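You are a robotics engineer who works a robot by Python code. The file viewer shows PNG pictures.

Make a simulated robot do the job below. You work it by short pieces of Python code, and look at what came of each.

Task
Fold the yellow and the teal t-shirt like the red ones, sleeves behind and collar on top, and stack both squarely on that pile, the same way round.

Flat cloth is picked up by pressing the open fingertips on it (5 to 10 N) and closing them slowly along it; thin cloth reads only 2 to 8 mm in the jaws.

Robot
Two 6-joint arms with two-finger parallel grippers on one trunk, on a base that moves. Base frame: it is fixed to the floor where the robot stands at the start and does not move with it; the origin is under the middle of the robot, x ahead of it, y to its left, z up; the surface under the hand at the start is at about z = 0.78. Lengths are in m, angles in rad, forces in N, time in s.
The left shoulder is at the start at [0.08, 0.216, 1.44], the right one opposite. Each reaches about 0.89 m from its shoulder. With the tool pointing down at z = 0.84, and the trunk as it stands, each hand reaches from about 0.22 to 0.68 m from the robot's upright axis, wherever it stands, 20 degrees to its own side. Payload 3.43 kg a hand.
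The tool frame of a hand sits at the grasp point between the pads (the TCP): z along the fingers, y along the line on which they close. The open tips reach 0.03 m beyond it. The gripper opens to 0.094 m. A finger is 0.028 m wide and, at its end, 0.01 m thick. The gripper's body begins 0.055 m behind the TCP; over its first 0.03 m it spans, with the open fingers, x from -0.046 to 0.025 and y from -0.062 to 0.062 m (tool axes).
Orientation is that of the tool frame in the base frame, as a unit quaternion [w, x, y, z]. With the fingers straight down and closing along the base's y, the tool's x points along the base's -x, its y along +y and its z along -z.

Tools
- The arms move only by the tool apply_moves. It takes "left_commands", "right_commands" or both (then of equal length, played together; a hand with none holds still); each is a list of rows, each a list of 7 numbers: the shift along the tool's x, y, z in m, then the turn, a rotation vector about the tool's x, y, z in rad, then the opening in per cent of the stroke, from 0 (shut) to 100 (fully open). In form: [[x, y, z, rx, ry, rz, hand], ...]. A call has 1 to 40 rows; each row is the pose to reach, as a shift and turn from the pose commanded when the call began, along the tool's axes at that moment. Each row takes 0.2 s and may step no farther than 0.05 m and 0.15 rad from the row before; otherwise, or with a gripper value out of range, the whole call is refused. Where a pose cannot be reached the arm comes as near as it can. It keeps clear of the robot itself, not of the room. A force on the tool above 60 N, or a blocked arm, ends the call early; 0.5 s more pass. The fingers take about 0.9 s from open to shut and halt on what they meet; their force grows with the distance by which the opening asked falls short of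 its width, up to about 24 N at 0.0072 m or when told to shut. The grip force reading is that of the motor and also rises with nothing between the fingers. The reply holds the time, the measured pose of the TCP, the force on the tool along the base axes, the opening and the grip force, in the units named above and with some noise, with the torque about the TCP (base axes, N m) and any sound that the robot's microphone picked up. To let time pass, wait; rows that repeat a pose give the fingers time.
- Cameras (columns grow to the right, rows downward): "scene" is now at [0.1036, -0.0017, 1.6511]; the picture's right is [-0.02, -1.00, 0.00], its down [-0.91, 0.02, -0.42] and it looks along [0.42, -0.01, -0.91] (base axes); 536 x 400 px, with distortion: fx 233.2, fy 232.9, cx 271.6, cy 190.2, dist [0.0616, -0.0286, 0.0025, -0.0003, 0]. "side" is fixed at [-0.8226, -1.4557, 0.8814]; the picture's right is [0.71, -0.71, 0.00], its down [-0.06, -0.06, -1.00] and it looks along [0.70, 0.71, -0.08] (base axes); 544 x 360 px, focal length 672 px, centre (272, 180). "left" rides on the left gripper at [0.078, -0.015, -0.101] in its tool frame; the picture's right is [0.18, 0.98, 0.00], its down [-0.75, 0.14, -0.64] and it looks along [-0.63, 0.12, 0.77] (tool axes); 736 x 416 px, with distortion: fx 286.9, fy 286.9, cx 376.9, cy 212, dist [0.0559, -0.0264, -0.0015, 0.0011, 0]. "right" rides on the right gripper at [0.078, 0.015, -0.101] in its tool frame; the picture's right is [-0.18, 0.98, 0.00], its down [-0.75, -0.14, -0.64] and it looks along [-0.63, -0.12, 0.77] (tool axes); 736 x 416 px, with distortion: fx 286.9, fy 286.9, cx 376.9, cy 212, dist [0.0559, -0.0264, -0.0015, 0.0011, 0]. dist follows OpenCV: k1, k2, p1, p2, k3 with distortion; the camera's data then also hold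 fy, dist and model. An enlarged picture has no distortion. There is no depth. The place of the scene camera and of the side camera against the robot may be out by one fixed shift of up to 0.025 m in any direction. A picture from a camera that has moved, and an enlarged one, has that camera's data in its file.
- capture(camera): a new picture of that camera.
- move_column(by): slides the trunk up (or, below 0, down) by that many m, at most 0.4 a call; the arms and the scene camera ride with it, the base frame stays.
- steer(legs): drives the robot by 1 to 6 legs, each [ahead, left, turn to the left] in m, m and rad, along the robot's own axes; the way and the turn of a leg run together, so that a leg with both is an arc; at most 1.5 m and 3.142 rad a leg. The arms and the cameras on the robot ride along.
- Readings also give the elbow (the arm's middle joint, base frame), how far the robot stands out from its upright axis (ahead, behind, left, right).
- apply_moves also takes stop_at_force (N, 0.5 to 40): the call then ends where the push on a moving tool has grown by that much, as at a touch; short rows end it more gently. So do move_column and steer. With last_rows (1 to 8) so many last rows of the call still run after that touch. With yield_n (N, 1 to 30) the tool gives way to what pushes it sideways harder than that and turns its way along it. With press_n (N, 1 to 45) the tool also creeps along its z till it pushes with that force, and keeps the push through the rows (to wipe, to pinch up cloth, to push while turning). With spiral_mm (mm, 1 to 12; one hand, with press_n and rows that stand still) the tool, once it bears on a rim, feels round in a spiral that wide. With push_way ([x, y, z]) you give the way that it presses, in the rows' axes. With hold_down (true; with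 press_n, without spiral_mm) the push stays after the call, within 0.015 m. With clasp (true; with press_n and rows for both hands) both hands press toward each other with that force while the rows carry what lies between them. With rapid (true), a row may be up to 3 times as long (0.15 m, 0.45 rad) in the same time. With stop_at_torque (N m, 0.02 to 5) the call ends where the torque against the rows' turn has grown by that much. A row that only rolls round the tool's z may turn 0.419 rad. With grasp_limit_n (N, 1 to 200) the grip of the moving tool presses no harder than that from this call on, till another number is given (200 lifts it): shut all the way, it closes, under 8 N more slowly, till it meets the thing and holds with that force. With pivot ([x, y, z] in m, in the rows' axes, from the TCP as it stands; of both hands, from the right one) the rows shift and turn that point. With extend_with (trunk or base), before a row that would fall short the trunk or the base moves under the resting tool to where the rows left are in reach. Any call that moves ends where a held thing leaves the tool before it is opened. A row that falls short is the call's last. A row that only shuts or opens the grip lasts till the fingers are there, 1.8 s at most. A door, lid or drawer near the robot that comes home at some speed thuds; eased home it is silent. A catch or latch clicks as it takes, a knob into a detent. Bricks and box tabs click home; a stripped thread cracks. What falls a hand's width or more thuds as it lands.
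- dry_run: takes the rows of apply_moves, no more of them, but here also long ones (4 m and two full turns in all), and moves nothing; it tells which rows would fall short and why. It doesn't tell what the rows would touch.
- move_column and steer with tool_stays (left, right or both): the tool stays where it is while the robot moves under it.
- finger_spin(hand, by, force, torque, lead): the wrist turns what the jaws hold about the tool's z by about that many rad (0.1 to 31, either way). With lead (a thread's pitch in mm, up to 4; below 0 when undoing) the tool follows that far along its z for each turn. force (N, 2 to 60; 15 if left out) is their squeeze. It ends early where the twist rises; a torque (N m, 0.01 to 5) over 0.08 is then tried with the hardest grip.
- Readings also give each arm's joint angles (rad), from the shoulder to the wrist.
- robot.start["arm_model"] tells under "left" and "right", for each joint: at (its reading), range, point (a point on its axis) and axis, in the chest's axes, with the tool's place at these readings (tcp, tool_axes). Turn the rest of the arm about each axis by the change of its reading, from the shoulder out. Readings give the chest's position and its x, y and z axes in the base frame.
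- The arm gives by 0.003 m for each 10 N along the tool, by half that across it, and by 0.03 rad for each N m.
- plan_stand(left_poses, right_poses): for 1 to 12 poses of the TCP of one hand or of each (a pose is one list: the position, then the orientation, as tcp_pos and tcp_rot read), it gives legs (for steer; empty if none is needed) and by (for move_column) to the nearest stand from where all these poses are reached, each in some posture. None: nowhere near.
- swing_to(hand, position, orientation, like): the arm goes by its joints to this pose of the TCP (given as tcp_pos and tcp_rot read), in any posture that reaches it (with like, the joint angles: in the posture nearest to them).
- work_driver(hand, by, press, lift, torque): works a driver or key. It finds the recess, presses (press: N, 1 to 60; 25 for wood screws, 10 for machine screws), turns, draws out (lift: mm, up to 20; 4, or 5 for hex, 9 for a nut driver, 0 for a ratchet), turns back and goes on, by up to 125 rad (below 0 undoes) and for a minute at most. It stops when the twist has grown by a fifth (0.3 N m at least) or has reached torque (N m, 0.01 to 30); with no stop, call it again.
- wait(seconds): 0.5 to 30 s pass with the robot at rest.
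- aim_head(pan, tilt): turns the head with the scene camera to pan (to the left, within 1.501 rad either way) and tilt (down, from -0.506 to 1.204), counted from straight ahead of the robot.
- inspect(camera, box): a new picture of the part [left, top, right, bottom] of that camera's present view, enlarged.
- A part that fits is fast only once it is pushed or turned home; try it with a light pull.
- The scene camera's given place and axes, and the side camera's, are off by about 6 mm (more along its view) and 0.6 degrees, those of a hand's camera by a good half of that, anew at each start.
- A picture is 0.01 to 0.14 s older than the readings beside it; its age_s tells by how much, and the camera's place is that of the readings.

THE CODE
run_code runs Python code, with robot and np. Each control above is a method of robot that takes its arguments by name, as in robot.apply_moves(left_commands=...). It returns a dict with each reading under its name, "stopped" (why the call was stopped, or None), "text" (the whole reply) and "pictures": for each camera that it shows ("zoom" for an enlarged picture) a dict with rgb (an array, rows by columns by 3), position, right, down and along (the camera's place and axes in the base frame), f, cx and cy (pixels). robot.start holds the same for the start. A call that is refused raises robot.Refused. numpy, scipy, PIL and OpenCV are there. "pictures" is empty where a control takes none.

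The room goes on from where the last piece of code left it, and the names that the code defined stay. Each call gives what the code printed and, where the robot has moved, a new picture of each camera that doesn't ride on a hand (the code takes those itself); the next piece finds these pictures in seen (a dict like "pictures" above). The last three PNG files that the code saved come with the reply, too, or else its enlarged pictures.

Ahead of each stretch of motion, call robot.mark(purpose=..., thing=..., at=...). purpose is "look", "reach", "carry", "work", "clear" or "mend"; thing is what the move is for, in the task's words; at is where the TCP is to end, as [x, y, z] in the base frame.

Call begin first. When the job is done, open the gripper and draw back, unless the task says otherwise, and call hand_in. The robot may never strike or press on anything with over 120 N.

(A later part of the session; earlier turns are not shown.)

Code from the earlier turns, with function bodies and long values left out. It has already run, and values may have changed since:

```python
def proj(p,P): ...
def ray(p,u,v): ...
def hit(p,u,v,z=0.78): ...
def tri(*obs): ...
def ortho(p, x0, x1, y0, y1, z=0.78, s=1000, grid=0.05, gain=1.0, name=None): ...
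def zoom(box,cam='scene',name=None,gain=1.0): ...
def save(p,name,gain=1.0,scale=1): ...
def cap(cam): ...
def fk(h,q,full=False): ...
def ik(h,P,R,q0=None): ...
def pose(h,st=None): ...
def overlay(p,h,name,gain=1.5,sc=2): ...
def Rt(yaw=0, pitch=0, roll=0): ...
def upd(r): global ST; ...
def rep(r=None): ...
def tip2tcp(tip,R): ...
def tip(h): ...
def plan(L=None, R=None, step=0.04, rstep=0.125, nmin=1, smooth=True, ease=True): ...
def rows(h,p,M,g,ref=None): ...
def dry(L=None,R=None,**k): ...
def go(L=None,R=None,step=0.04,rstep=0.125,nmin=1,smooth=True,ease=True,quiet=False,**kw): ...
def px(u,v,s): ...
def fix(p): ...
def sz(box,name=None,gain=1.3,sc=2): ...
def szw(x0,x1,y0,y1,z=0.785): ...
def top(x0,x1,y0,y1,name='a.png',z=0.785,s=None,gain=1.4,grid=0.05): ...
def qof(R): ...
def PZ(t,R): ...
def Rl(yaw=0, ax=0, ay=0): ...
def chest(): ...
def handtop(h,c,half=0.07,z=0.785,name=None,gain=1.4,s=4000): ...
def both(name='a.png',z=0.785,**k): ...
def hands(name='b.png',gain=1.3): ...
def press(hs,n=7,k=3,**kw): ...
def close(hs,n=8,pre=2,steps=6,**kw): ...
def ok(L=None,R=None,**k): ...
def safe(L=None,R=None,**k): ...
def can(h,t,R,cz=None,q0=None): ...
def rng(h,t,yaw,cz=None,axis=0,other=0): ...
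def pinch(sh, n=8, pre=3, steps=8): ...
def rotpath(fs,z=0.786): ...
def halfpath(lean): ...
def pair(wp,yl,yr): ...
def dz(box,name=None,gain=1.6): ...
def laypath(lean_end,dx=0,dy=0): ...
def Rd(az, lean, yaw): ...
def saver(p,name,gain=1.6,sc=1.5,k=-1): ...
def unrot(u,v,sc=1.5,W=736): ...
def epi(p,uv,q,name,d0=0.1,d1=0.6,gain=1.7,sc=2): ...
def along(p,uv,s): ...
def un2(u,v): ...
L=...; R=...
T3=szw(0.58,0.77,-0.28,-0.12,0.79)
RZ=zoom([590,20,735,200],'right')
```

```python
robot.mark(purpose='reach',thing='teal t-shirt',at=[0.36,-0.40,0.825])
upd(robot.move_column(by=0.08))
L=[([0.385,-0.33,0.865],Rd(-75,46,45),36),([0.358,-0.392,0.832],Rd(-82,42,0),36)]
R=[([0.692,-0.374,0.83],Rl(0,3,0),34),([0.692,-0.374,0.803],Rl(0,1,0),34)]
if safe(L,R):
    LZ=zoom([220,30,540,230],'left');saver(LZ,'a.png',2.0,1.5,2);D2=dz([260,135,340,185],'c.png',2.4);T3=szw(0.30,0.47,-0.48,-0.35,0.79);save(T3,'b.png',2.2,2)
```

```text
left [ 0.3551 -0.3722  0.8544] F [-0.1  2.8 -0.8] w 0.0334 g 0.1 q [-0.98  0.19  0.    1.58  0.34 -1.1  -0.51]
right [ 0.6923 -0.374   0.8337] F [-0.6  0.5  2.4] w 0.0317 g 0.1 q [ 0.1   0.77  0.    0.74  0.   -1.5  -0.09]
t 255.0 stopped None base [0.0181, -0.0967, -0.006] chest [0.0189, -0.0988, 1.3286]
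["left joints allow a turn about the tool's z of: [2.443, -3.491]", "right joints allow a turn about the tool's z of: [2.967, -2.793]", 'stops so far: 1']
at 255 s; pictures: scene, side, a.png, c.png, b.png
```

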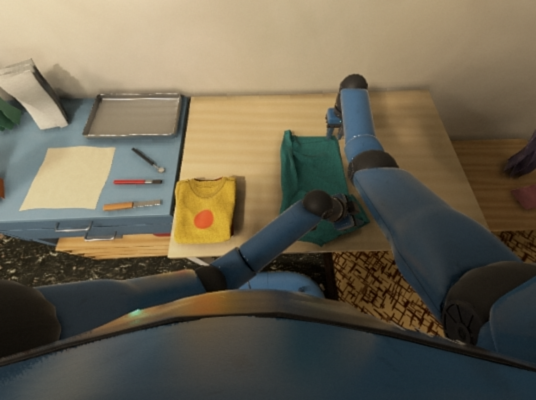

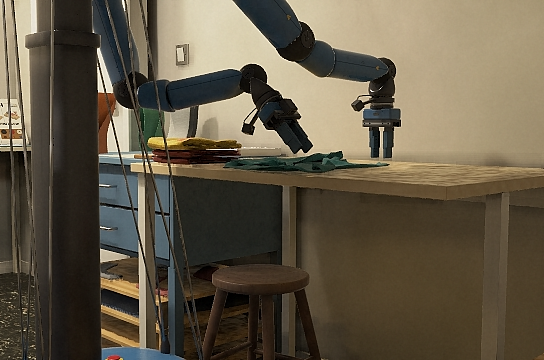

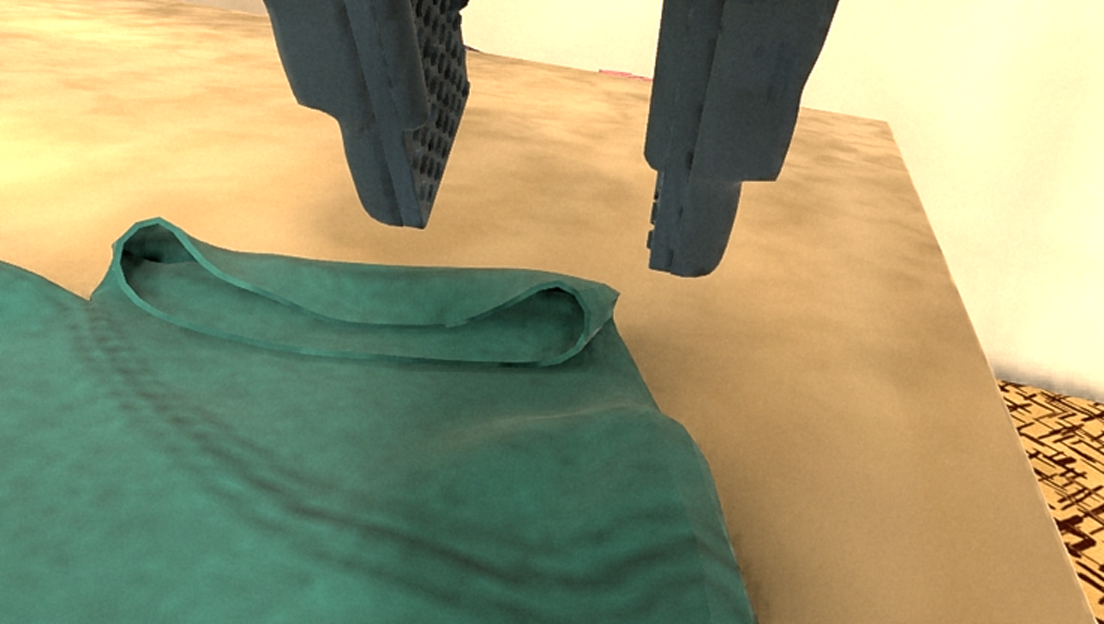

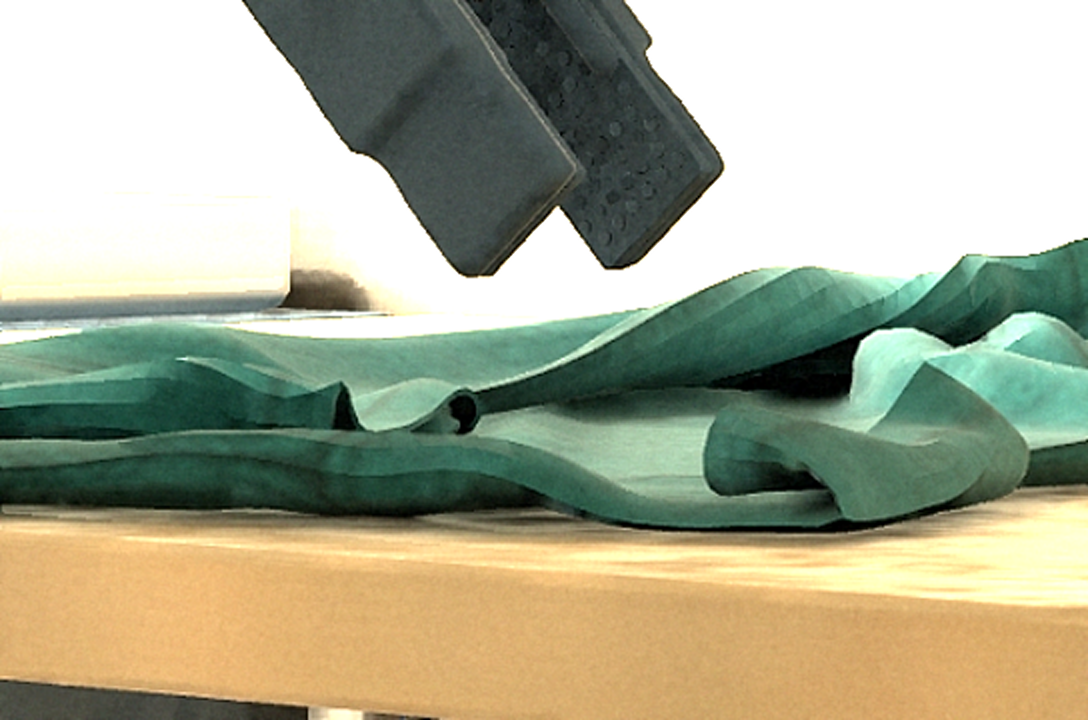

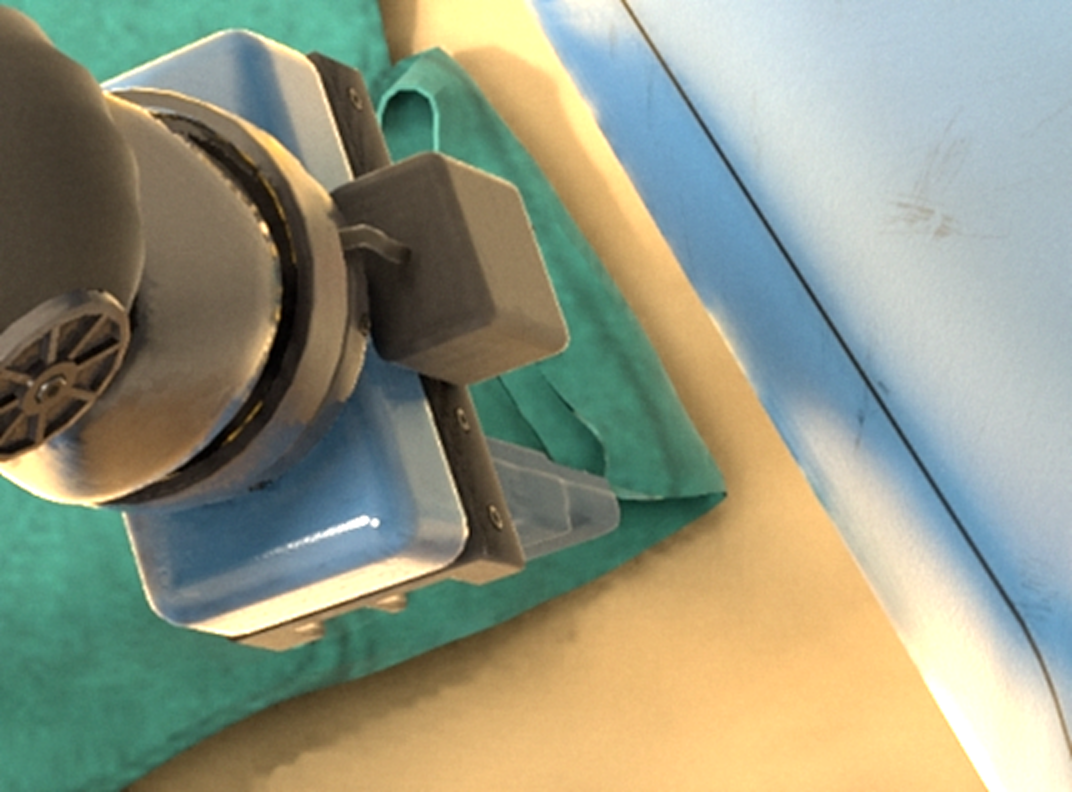

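```python
rep()
top(0.22,0.82,-0.55,0.25,'t0.png')
hands('h0.png',1.0)
```

```text
left [ 0.3551 -0.3722  0.8544] F [-0.1  2.8 -0.8] w 0.0334 g 0.1 q [-0.98  0.19  0.    1.58  0.34 -1.1  -0.51]
right [ 0.6923 -0.374   0.8337] F [-0.6  0.5  2.4] w 0.0317 g 0.1 q [ 0.1   0.77  0.    0.74  0.   -1.5  -0.09]
t 255.0 stopped None base [0.0181, -0.0967, -0.006] chest [0.0189, -0.0988, 1.3286]
at 255 s; pictures: t0.png, h0.png
```

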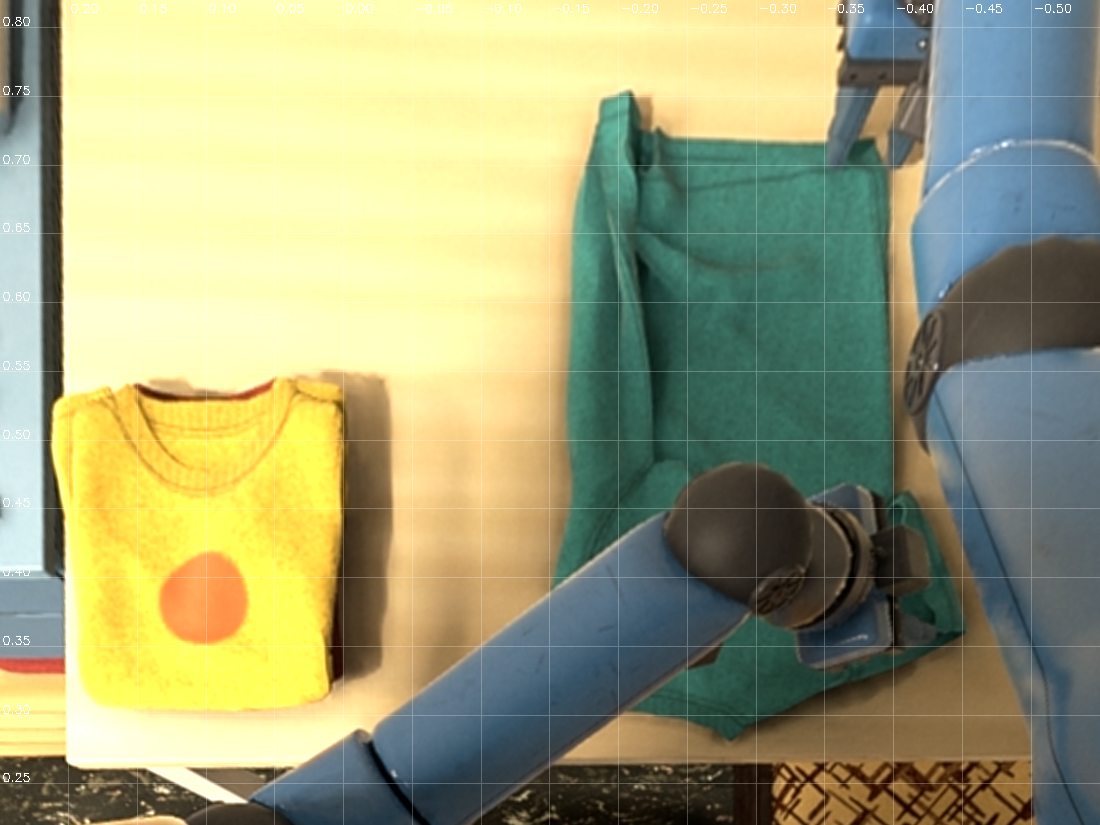

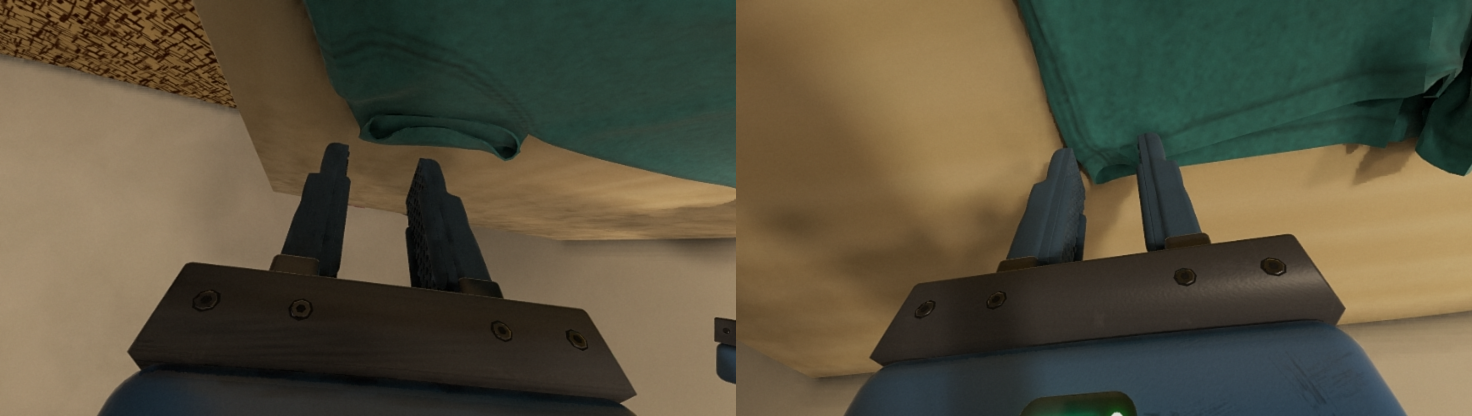

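```python
saver(LZ,'a.png',1.8,1.5,2)
save(T3,'b.png',1.5,2)
save(D2,'c.png',1.8,2)
print(tri((LZ,*un2(555,285)),(D2,*px(730,405,2))))
print(tri((LZ,*un2(588,320)),(D2,*px(705,450,2)),(T3,*px(605,470,2))))
print(tri((LZ,*un2(588,320)),(T3,*px(605,470,2))))
print(tri((D2,*px(705,450,2)),(T3,*px(605,470,2))))
print(tri((D2,*px(845,518,2)),(T3,*px(725,493,2))))
```

```text
(array([ 0.36111131, -0.41858124,  0.80324339]), [array([ -1.2, -10.8]), array([ 4.4, -7.9])])
(array([ 0.35685337, -0.42146919,  0.79731585]), [array([ 7.1, -5.7]), array([ 14.9, -12.3]), array([-5.6, 14.2])])
(array([ 0.35869751, -0.42395105,  0.7993089 ]), [array([10.,  5.]), array([1.3, 8.2])])
(array([ 0.35871786, -0.42050412,  0.79561802]), [array([16.3, -7.7]), array([-10.3,  11.1])])
(array([ 0.35800471, -0.45055582,  0.78450371]), [array([11.3, -5.4]), array([-7. ,  7.3])])
at 255 s; pictures: a.png, b.png, c.png
```

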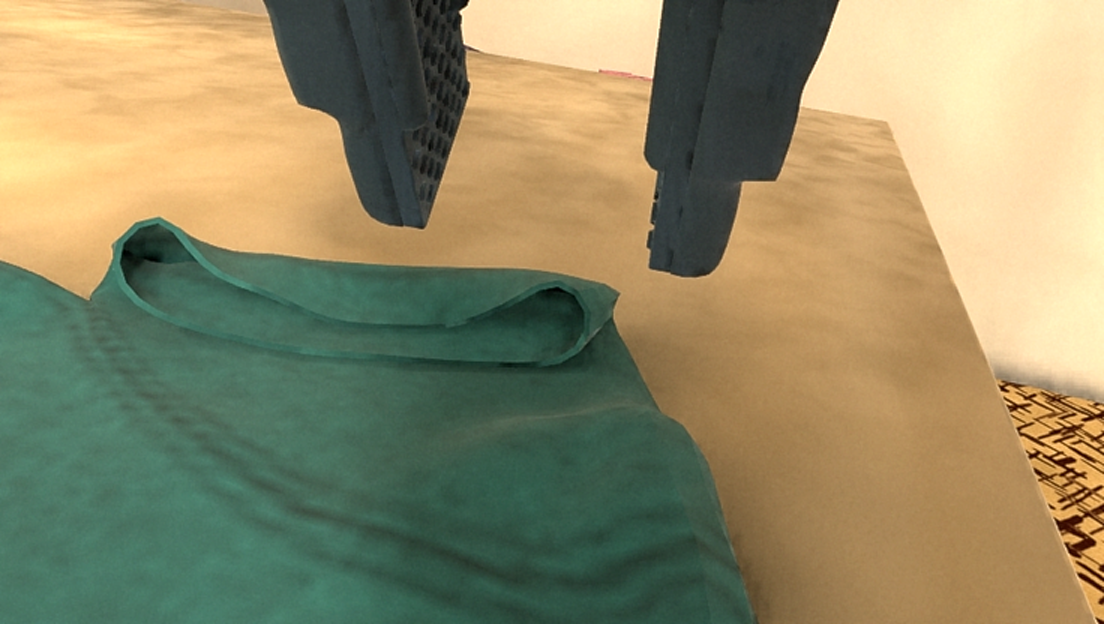

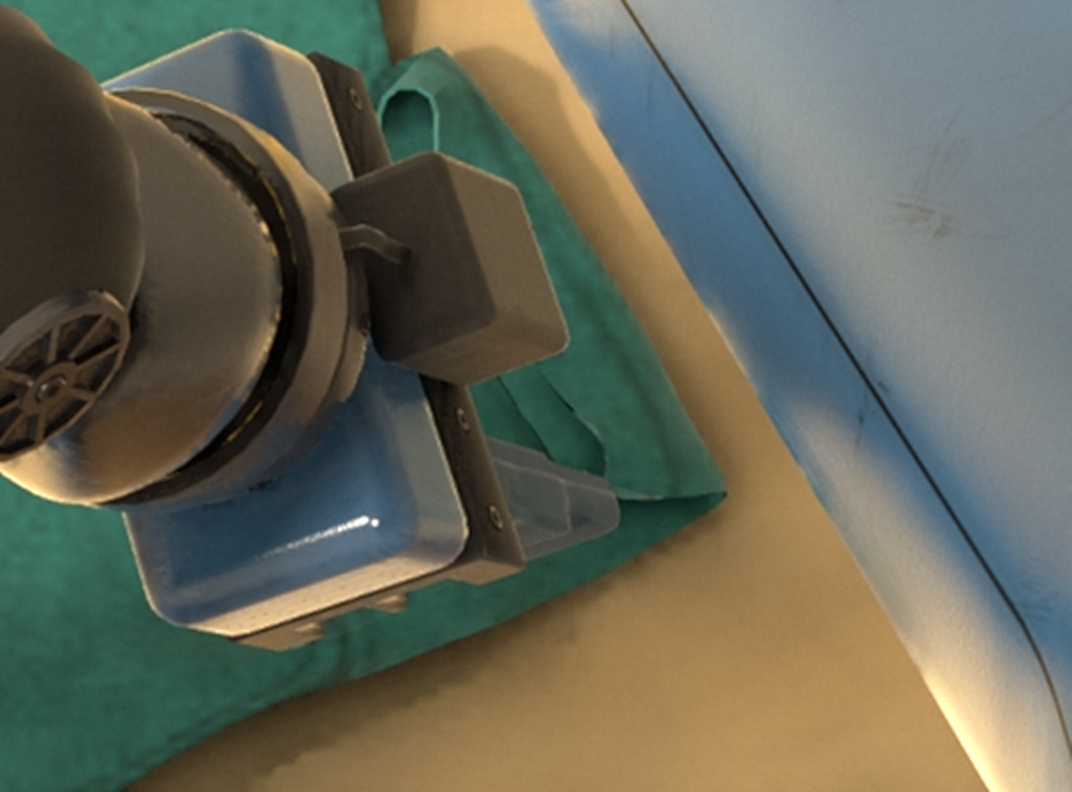

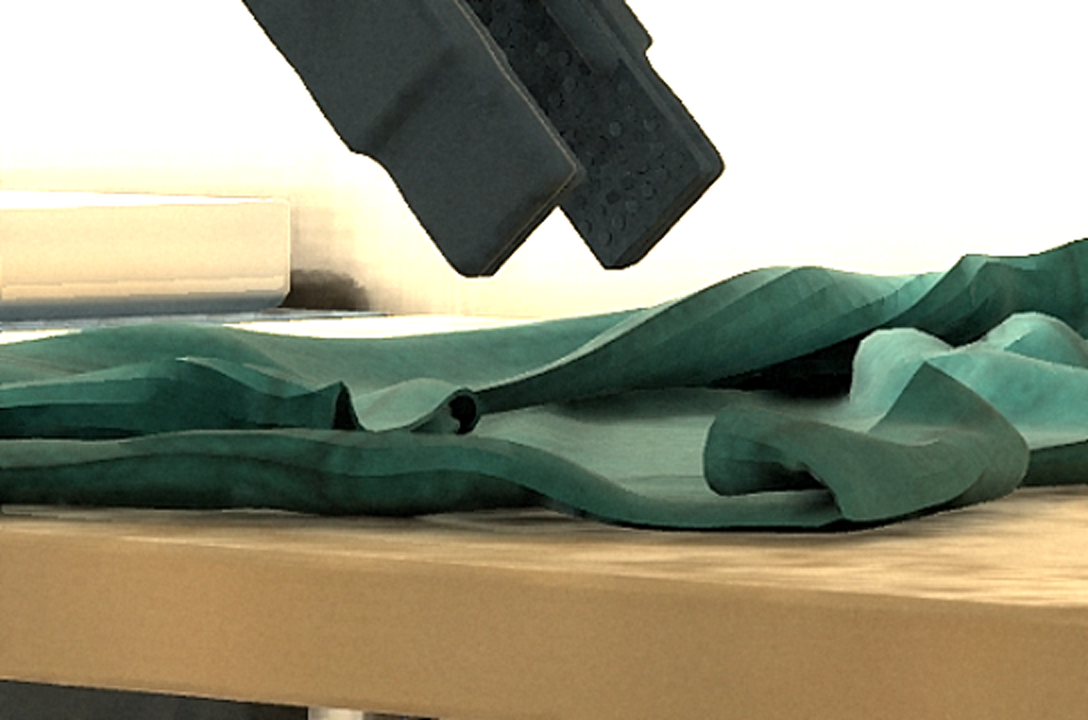

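```python
robot.mark(purpose='reach',thing='teal t-shirt',at=[0.361,-0.41,0.818])
RLc=Rd(-85,42,0)
safe([([0.360,-0.413,0.812],RLc,36),([0.361,-0.428,0.796],RLc,36)],[([0.692,-0.374,0.794],Rl(0,1,0),34),([0.692,-0.374,0.785],Rl(0,1,0),34)],step=0.015)
print(tip('left'),tip('right'))
LZ2=zoom([190,40,560,250],'left');saver(LZ2,'a.png',1.9,1.5,2)
RZ2=zoom([200,40,570,250],'right');saver(RZ2,'b.png',1.9,1.5,2)
```

```text
left hand would fall short: row 4 (row 4: the arm would meet the robot's body; short by 0.007 m and 0.0 rad; no clear posture reaches the last pose from here; it does with the base -0.1 m ahead and 0.0 to the left; it does with the tool turned by [-0.017, 0.192, -0.175] rad about the base axes; with extend_with the robot looks for a place from which the rows are in reach)
NOT RUN
[ 0.35790445 -0.39219714  0.8322133 ] [ 0.69284013 -0.37394163  0.80370492]
at 255 s; pictures: scene, side, a.png, b.png
```

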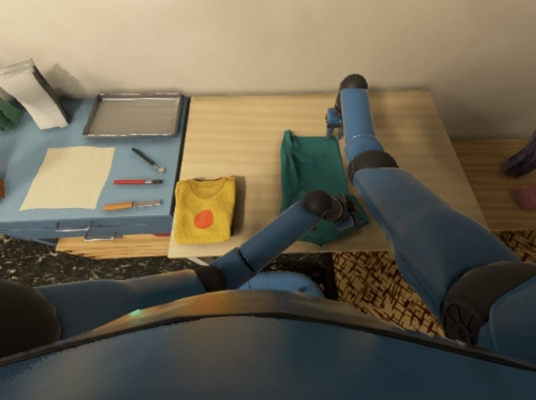

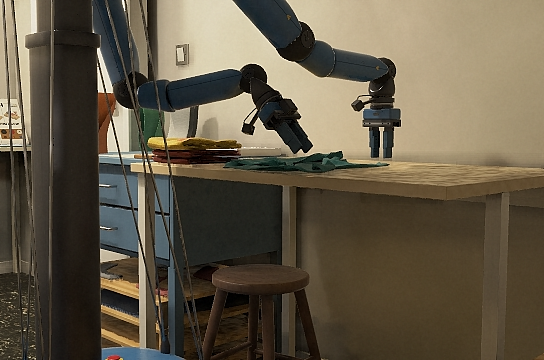

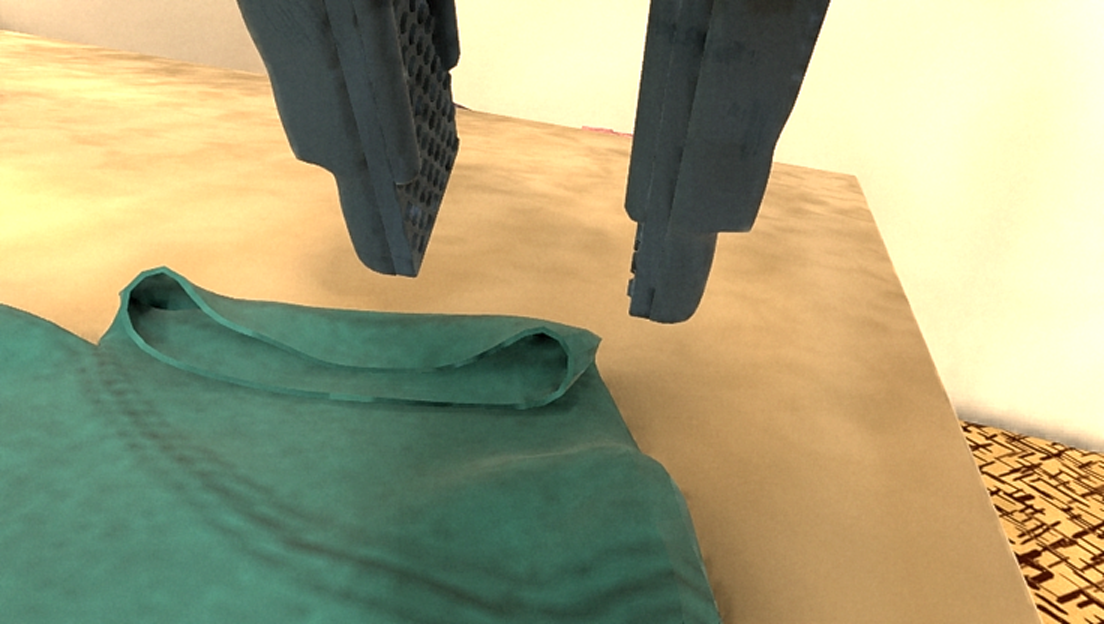

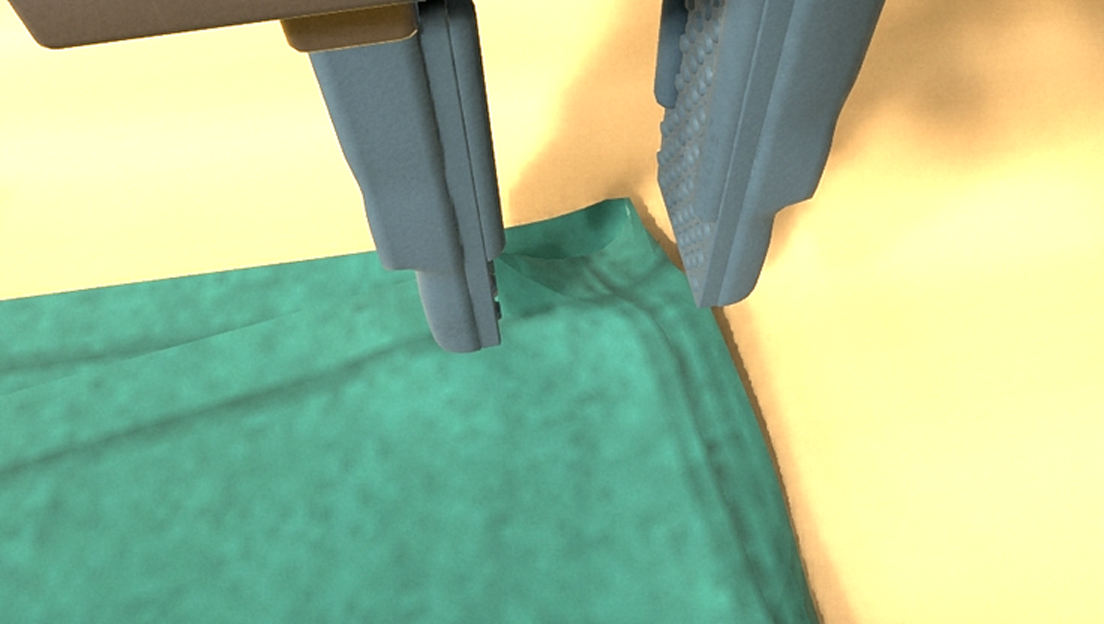

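```python
import io,contextlib
def okq(L=None,R=None,**k):
    with contextlib.redirect_stdout(io.StringIO()) as f:
        r=ok(L,R,**k)
    return r,f.getvalue()[:160]
for az,ln in [(-85,42),(-90,42),(-95,42),(-100,42),(-85,35),(-90,35),(-95,35),(-90,28),(-85,28),(-90,20)]:
    Rr=Rd(az,ln,0)
    print(az,ln,okq([([0.360,-0.413,0.812],Rr,36),([0.361,-0.428,0.795],Rr,36)],None,step=0.015))
```

```text
-85 42 (False, "left hand would fall short: row 4 (row 4: the arm would meet the robot's body; short by 0.009 m and 0.0 rad; no clear posture reaches the last pose from here; i")
-90 42 (True, '')
-95 42 (True, '')
-100 42 (True, '')
-85 35 (False, "left hand would fall short: row 2, 3, 4 (row 2: the arm would meet the robot's body; short by 0.009 m and 0.035 rad; no clear posture reaches the last pose from")
-90 35 (False, "left hand would fall short: row 4 (row 4: the arm would meet the robot's body; short by 0.009 m and 0.0 rad; no clear posture reaches the last pose from here; i")
-95 35 (True, '')
-90 28 (False, "left hand would fall short: row 2, 3, 4 (row 2: the arm would meet the robot's body; short by 0.011 m and 0.087 rad; no clear posture reaches the last pose from")
-85 28 (False, "left hand would fall short: row 2, 3, 4 (row 2: the arm would meet the robot's body; short by 0.018 m and 0.14 rad; no clear posture reaches the last pose from ")
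-90 20 (False, "left hand would fall short: row 2, 3, 4, 5 (row 2: the arm would meet the robot's body; short by 0.008 m and 0.105 rad; no clear posture reaches the last pose f")
at 255 s; pictures: scene, side
```

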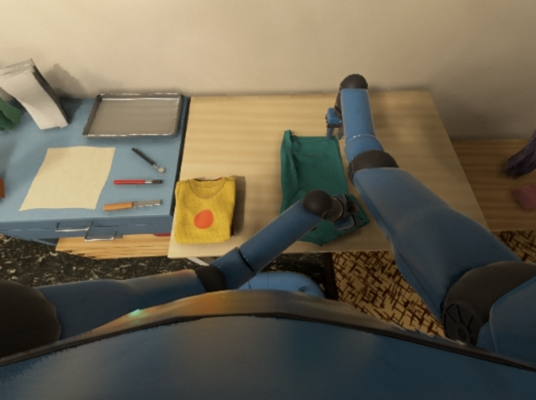

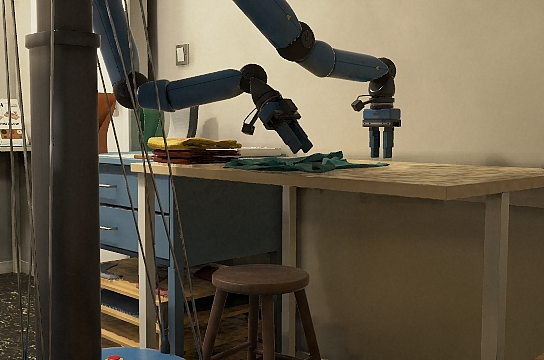

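```python
robot.mark(purpose='reach',thing='teal t-shirt',at=[0.361,-0.408,0.818])
RLc=Rd(-91,42,0)
safe([([0.360,-0.413,0.812],RLc,36),([0.361,-0.428,0.796],RLc,36)],[([0.690,-0.374,0.794],Rl(0,1,0),34),([0.688,-0.374,0.785],Rl(0,1,0),34)],step=0.015)
print(tip('left'),tip('right'))
LZ2=zoom([190,40,560,250],'left');saver(LZ2,'a.png',1.9,1.5,2)
RZ2=zoom([200,40,570,250],'right');saver(RZ2,'b.png',1.9,1.5,2)
```

```text
left [ 0.361  -0.4081  0.819 ] F [-0.2  2.9 -0.9] w 0.0334 g 0.1 q [-0.97  0.32  0.    1.29  0.46 -1.02 -0.73]
right [ 0.6868 -0.374   0.8152] F [1.4 0.9 2.5] w 0.0317 g 0.0 q [ 0.1   0.76  0.    0.7   0.   -1.45 -0.1 ]
t 256.4 stopped None base [0.0181, -0.0967, -0.006] chest [0.019, -0.0988, 1.3286]
["left joints allow a turn about the tool's z of: [2.269, -3.665]", "right joints allow a turn about the tool's z of: [2.967, -2.793]", 'stops so far: 1']
[ 0.36082403 -0.4281114   0.79665021] [ 0.6873399  -0.37393947  0.78520492]
at 256 s; pictures: scene, side, a.png, b.png
```

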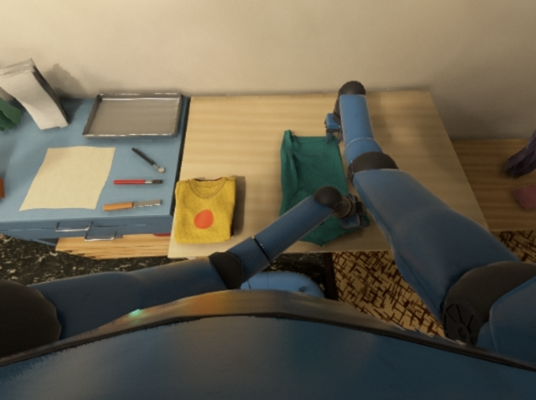

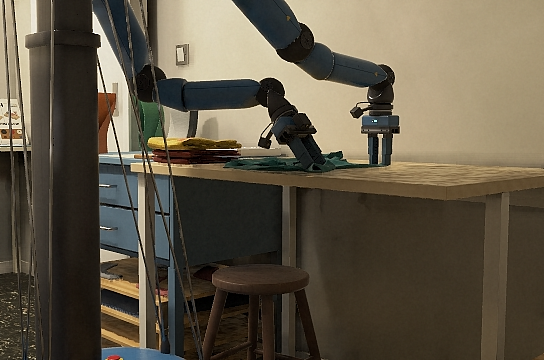

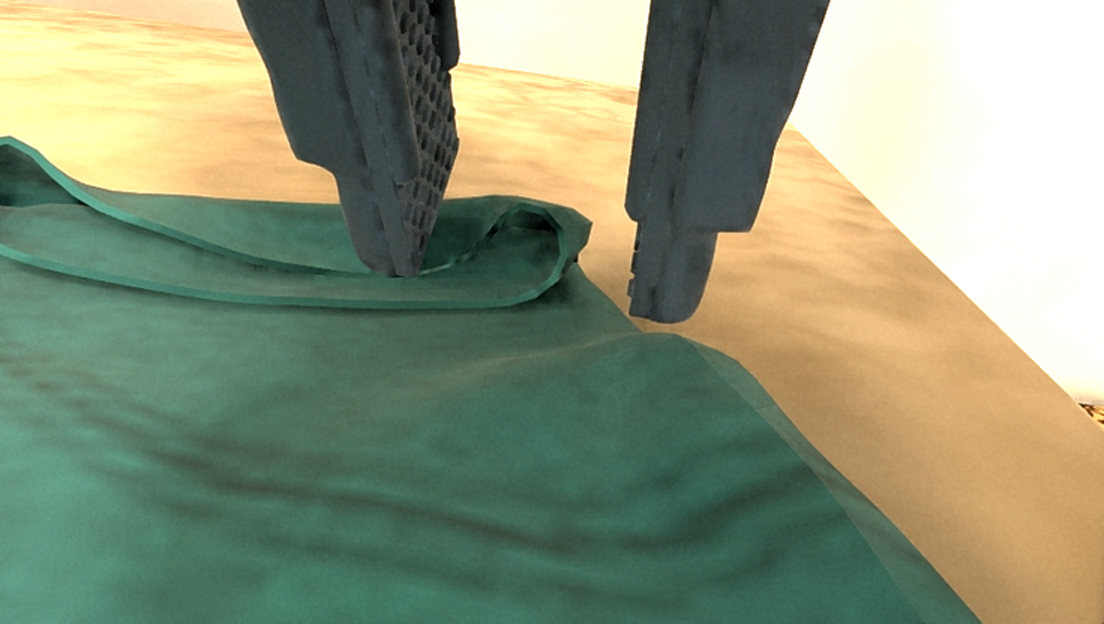

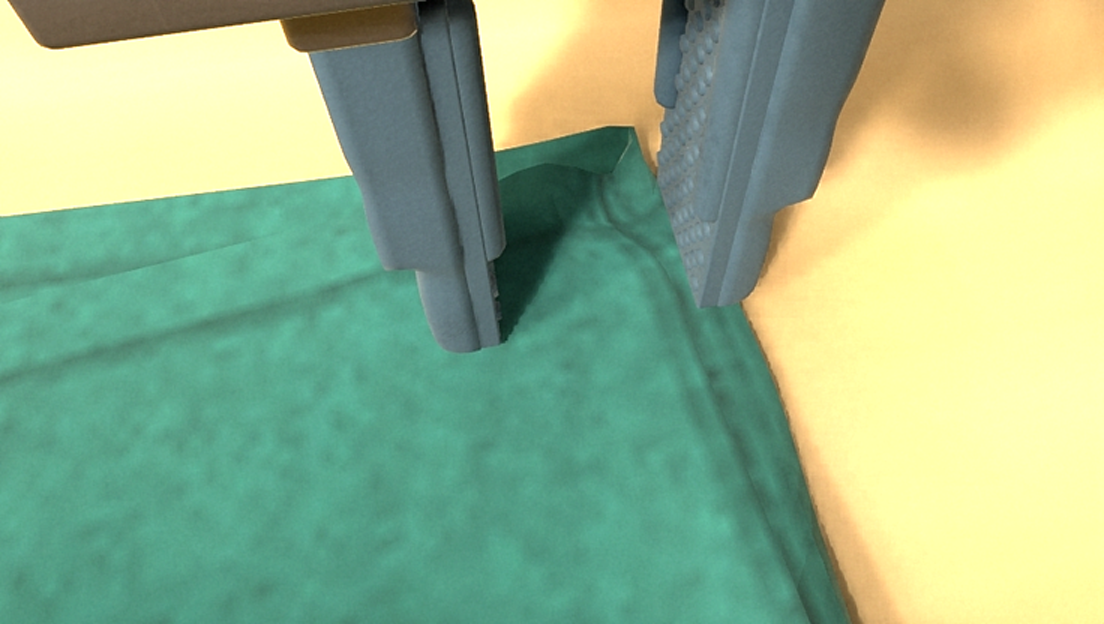

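```python
robot.mark(purpose='reach',thing='teal t-shirt',at=[0.361,-0.415,0.818])
RLc=Rd(-92,42,0)
r=safe([([0.361,-0.435,0.7965],RLc,33),([0.360,-0.435,0.7955],RLc,15),([0.360,-0.435,0.7955],RLc,0)],None,step=0.015,nmin=6)
print(tip('left'))
LZ2=zoom([190,40,560,250],'left');saver(LZ2,'a.png',1.9,1.5,2)
dz([270,130,350,183],'c.png')
```

```text
left [ 0.3613 -0.4147  0.8171] F [ 0.4  2.9 -1.3] w 0.0019 g 24.0 q [-0.97  0.35  0.    1.24  0.49 -1.02 -0.77]
right [ 0.6869 -0.374   0.815 ] F [1.2 1.  2.3] w 0.0317 g 0.1 q [ 0.1   0.76  0.    0.7   0.   -1.44 -0.1 ]
t 258.2 stopped None base [0.0181, -0.0967, -0.006] chest [0.019, -0.0988, 1.3286]
["left joints allow a turn about the tool's z of: [2.094, -3.665]", 'stops so far: 1']
[ 0.36039685 -0.43472508  0.79478004]
at 258 s; pictures: scene, side, a.png, c.png
```

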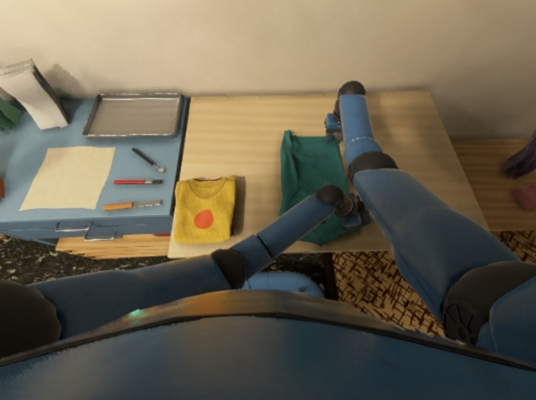

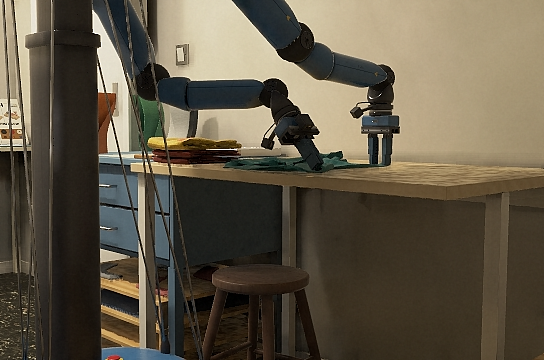

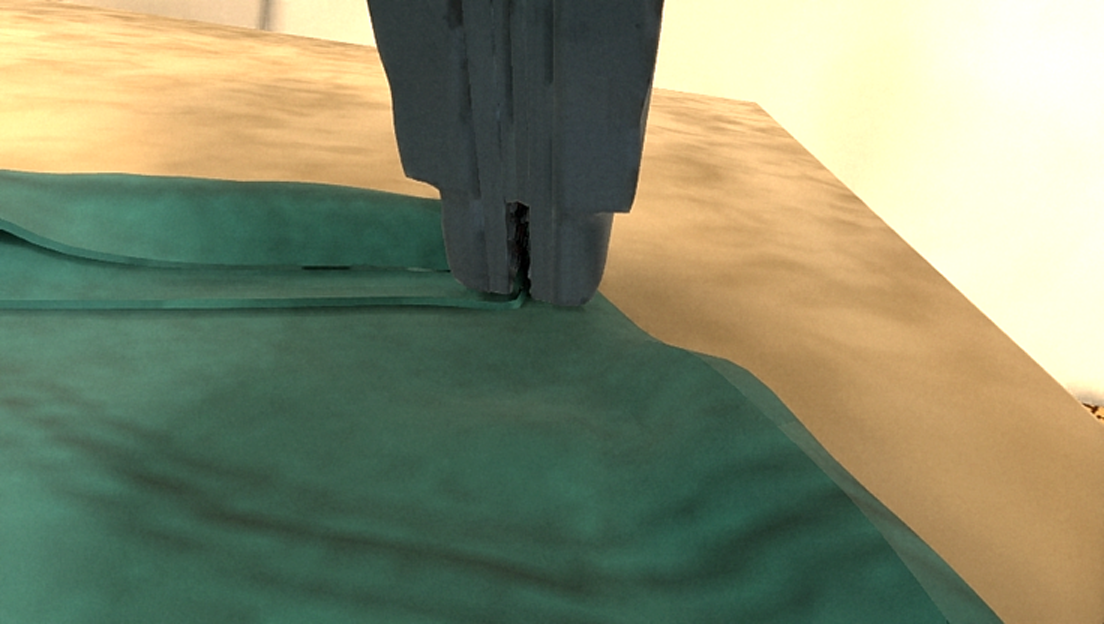

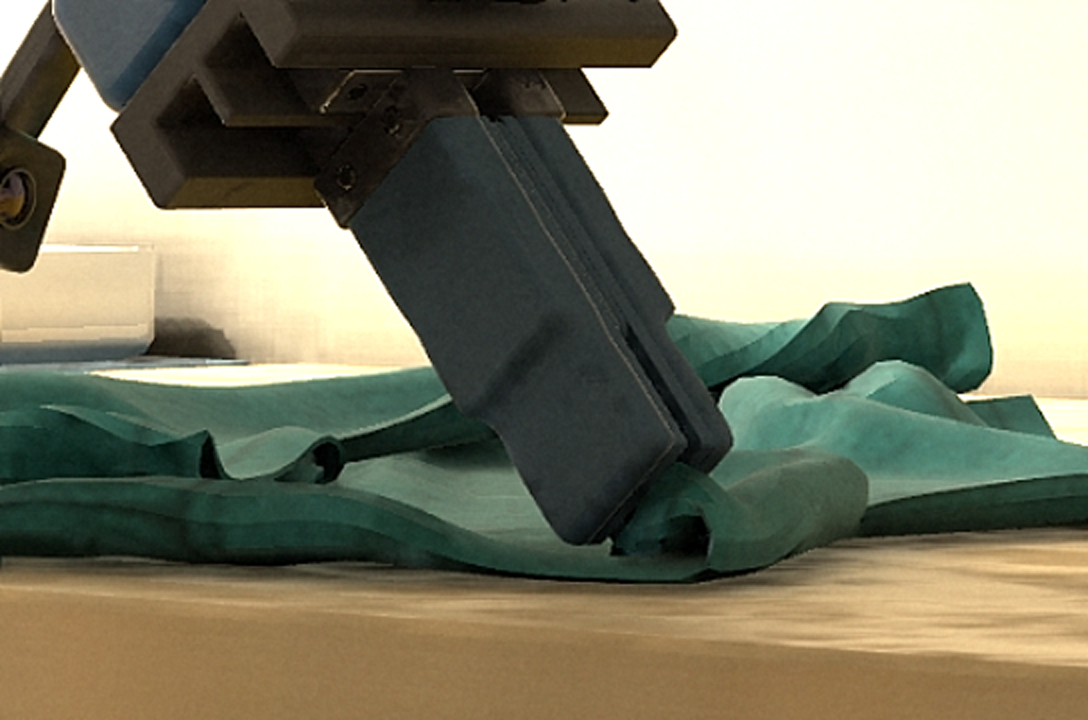

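```python
robot.mark(purpose='reach',thing='teal t-shirt',at=[0.687,-0.363,0.812])
pinch({'right':[0,0.011]})
print(tip('right'))
RZ2=zoom([200,40,570,250],'right');saver(RZ2,'b.png',1.9,1.5,2)
top(0.22,0.82,-0.55,-0.05,'t0.png')
```

```text
left [ 0.3602 -0.4145  0.8174] F [ 0.4  2.8 -1.3] w 0.0019 g 23.8 q [-0.97  0.35  0.    1.24  0.49 -1.02 -0.77]
right [ 0.6882 -0.3631  0.8127] F [-1.6 -2.8  8.5] w 0.0043 g 14.4 q [ 0.08  0.77  0.    0.68 -0.01 -1.43 -0.08]
t 260.9 stopped None base [0.0181, -0.0967, -0.006] chest [0.0178, -0.0987, 1.3286]
[ 0.68880017 -0.36333937  0.78270696]
at 261 s; pictures: scene, side, b.png, t0.png
```

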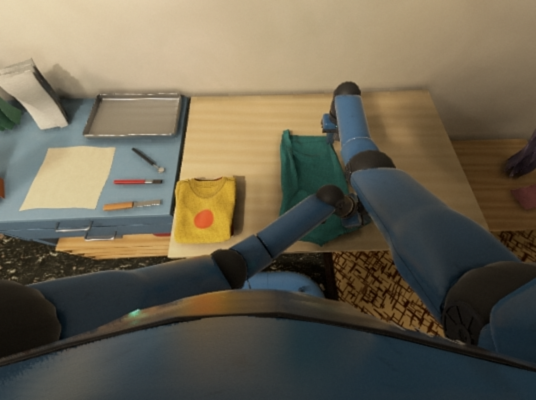

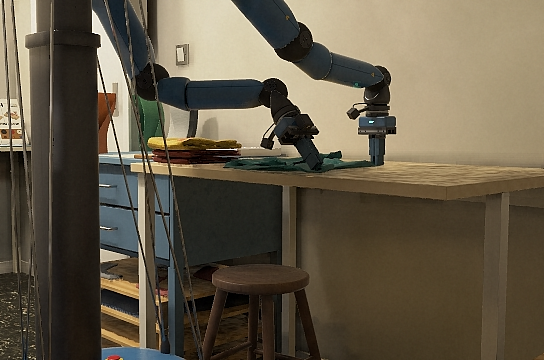

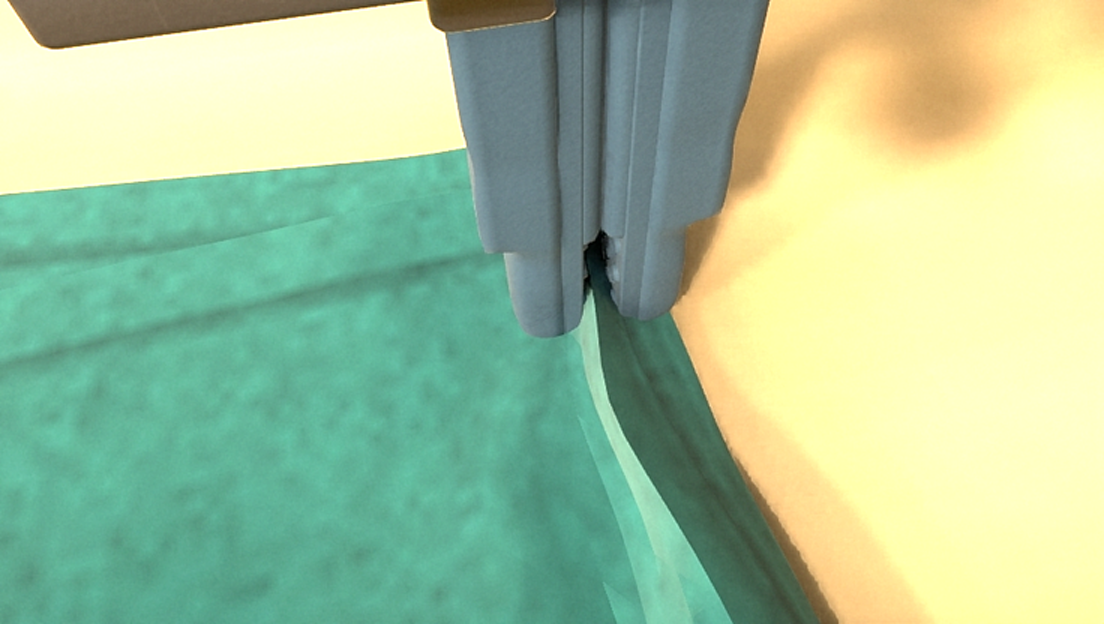

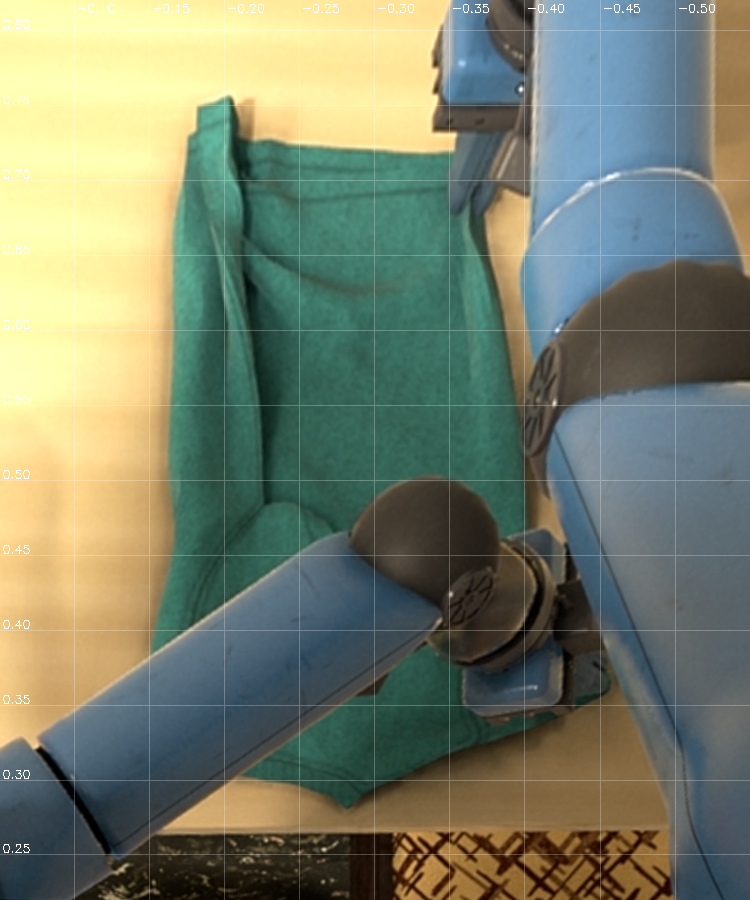

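```python
Lw=[([0.364,-0.425,0.84],Rd(-92,42,0),0),([0.374,-0.385,0.888],Rd(-92,42,0),0),([0.385,-0.325,0.908],Rd(-95,40,0),0),([0.393,-0.26,0.888],Rd(-98,36,0),0),([0.40,-0.212,0.848],Rd(-100,31,0),0),([0.402,-0.192,0.812],Rd(-100,28,0),0)]
Rw=[([0.689,-0.362,0.795],Rl(0,3,-3),0),([0.689,-0.354,0.808],Rl(0,7,-12),0),([0.689,-0.341,0.815],Rl(0,11,-24),0),([0.689,-0.327,0.813],Rl(0,14,-35),0),([0.689,-0.317,0.806],Rl(0,15,-42),0),([0.689,-0.313,0.800],Rl(0,15,-45),0)]
print(okq(Lw,Rw,step=0.025))
for w in Rw: print(can('right',np.array(w[0]),w[1]))
for w in Lw: print(can('left',np.array(w[0]),w[1]))
```

```text
(False, 'left hand would fall short: row 2, 3 (row 2: the arm would meet the other arm; short by 0.014 m and 0.0 rad; another posture of the arm reaches the last pose; w')
(array([ 0.05725173,  0.71219409,  0.        ,  0.81799797, -0.04946042,
       -1.47576437, -0.05703268]), np.float64(4.227520361168999e-12))
(array([-0.01984294,  0.63465656,  0.        ,  0.9791275 , -0.21163677,
       -1.49596954,  0.01998938]), np.float64(1.277128119758871e-09))
(array([-0.12774024,  0.59527472,  0.        ,  1.01472407, -0.44020581,
       -1.47310496,  0.13747137]), np.float64(1.4470860840767825e-11))
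(array([-0.22438121,  0.60566629,  0.        ,  0.91293521, -0.65534028,
       -1.43296334,  0.28539971]), np.float64(2.7953679755099072e-11))
(array([-0.28118706,  0.66144829,  0.        ,  0.73093062, -0.79085013,
       -1.39933686,  0.42263195]), np.float64(1.2699042126646485e-09))
(array([-0.30273489,  0.71981484,  0.        ,  0.57449043, -0.85008007,
       -1.36964249,  0.51258687]), np.float64(3.283749220914836e-10))
(array([-0.95384755,  0.32604862,  0.        ,  1.41401749,  0.45768908,
       -1.1590617 , -0.70729156]), np.float64(6.144796562753901e-12))
(array([-0.88348159,  0.27263308,  0.        ,  1.64328088,  0.46982603,
       -1.34675594, -0.6887039 ]), np.float64(9.388795075409153e-14))
(array([-0.76786827,  0.22135058,  0.        ,  1.79797513,  0.52268992,
       -1.53732199, -0.77349213]), np.float64(2.1936336501272616e-11))
(array([-0.64963191,  0.1529911 ,  0.        ,  1.85702064,  0.5403866 ,
       -1.65404765, -0.91238961]), np.float64(6.452678216471188e-10))
(array([-0.57289449,  0.10359853,  0.        ,  1.82627513,  0.49807775,
       -1.68421168, -1.04936984]), np.float64(9.347349582990059e-11))
(array([-0.55184656,  0.07402282,  0.        ,  1.76678584,  0.45281938,
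       -1.63880038, -1.11239626]), np.float64(1.7175619080943452e-11))
at 261 s; pictures: scene, side
```

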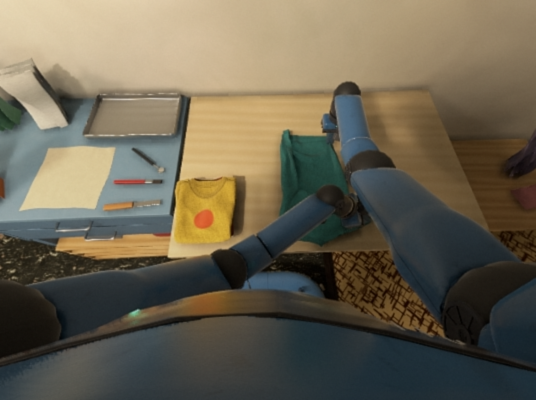

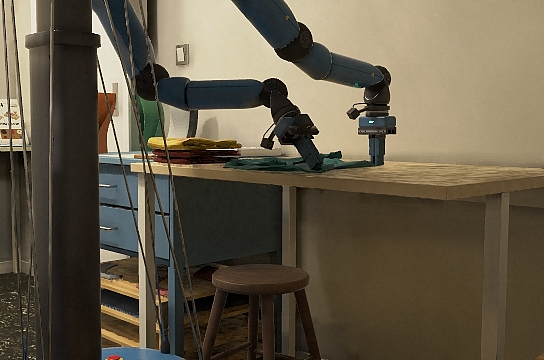

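```python
def tst(Lw,Rw,**k):
    o=plan(Lw,Rw,**k);t=robot.dry_run(**{h+'_commands':rows(h,*v)[:40] for h,v in o.items()})['text'];print(len(o['left'][0]),t[:400]);print()
Lw=[([0.362,-0.410,0.822],Rd(-92,43,0),0),([0.368,-0.365,0.855],Rd(-92,46,0),0),([0.378,-0.31,0.878],Rd(-93,46,0),0),([0.39,-0.255,0.872],Rd(-96,42,0),0),([0.40,-0.212,0.842],Rd(-100,34,0),0),([0.402,-0.192,0.812],Rd(-100,28,0),0)]
Rw=[([0.689,-0.362,0.790],Rl(0,2,0),0),([0.689,-0.358,0.800],Rl(0,4,-3),0),([0.689,-0.348,0.812],Rl(0,8,-12),0),([0.689,-0.332,0.814],Rl(0,12,-26),0),([0.689,-0.319,0.807],Rl(0,15,-38),0),([0.689,-0.313,0.800],Rl(0,15,-45),0)]
tst(Lw,Rw,step=0.025)
```

```text
12 every row is in reach
at 261 s; pictures: scene, side
```

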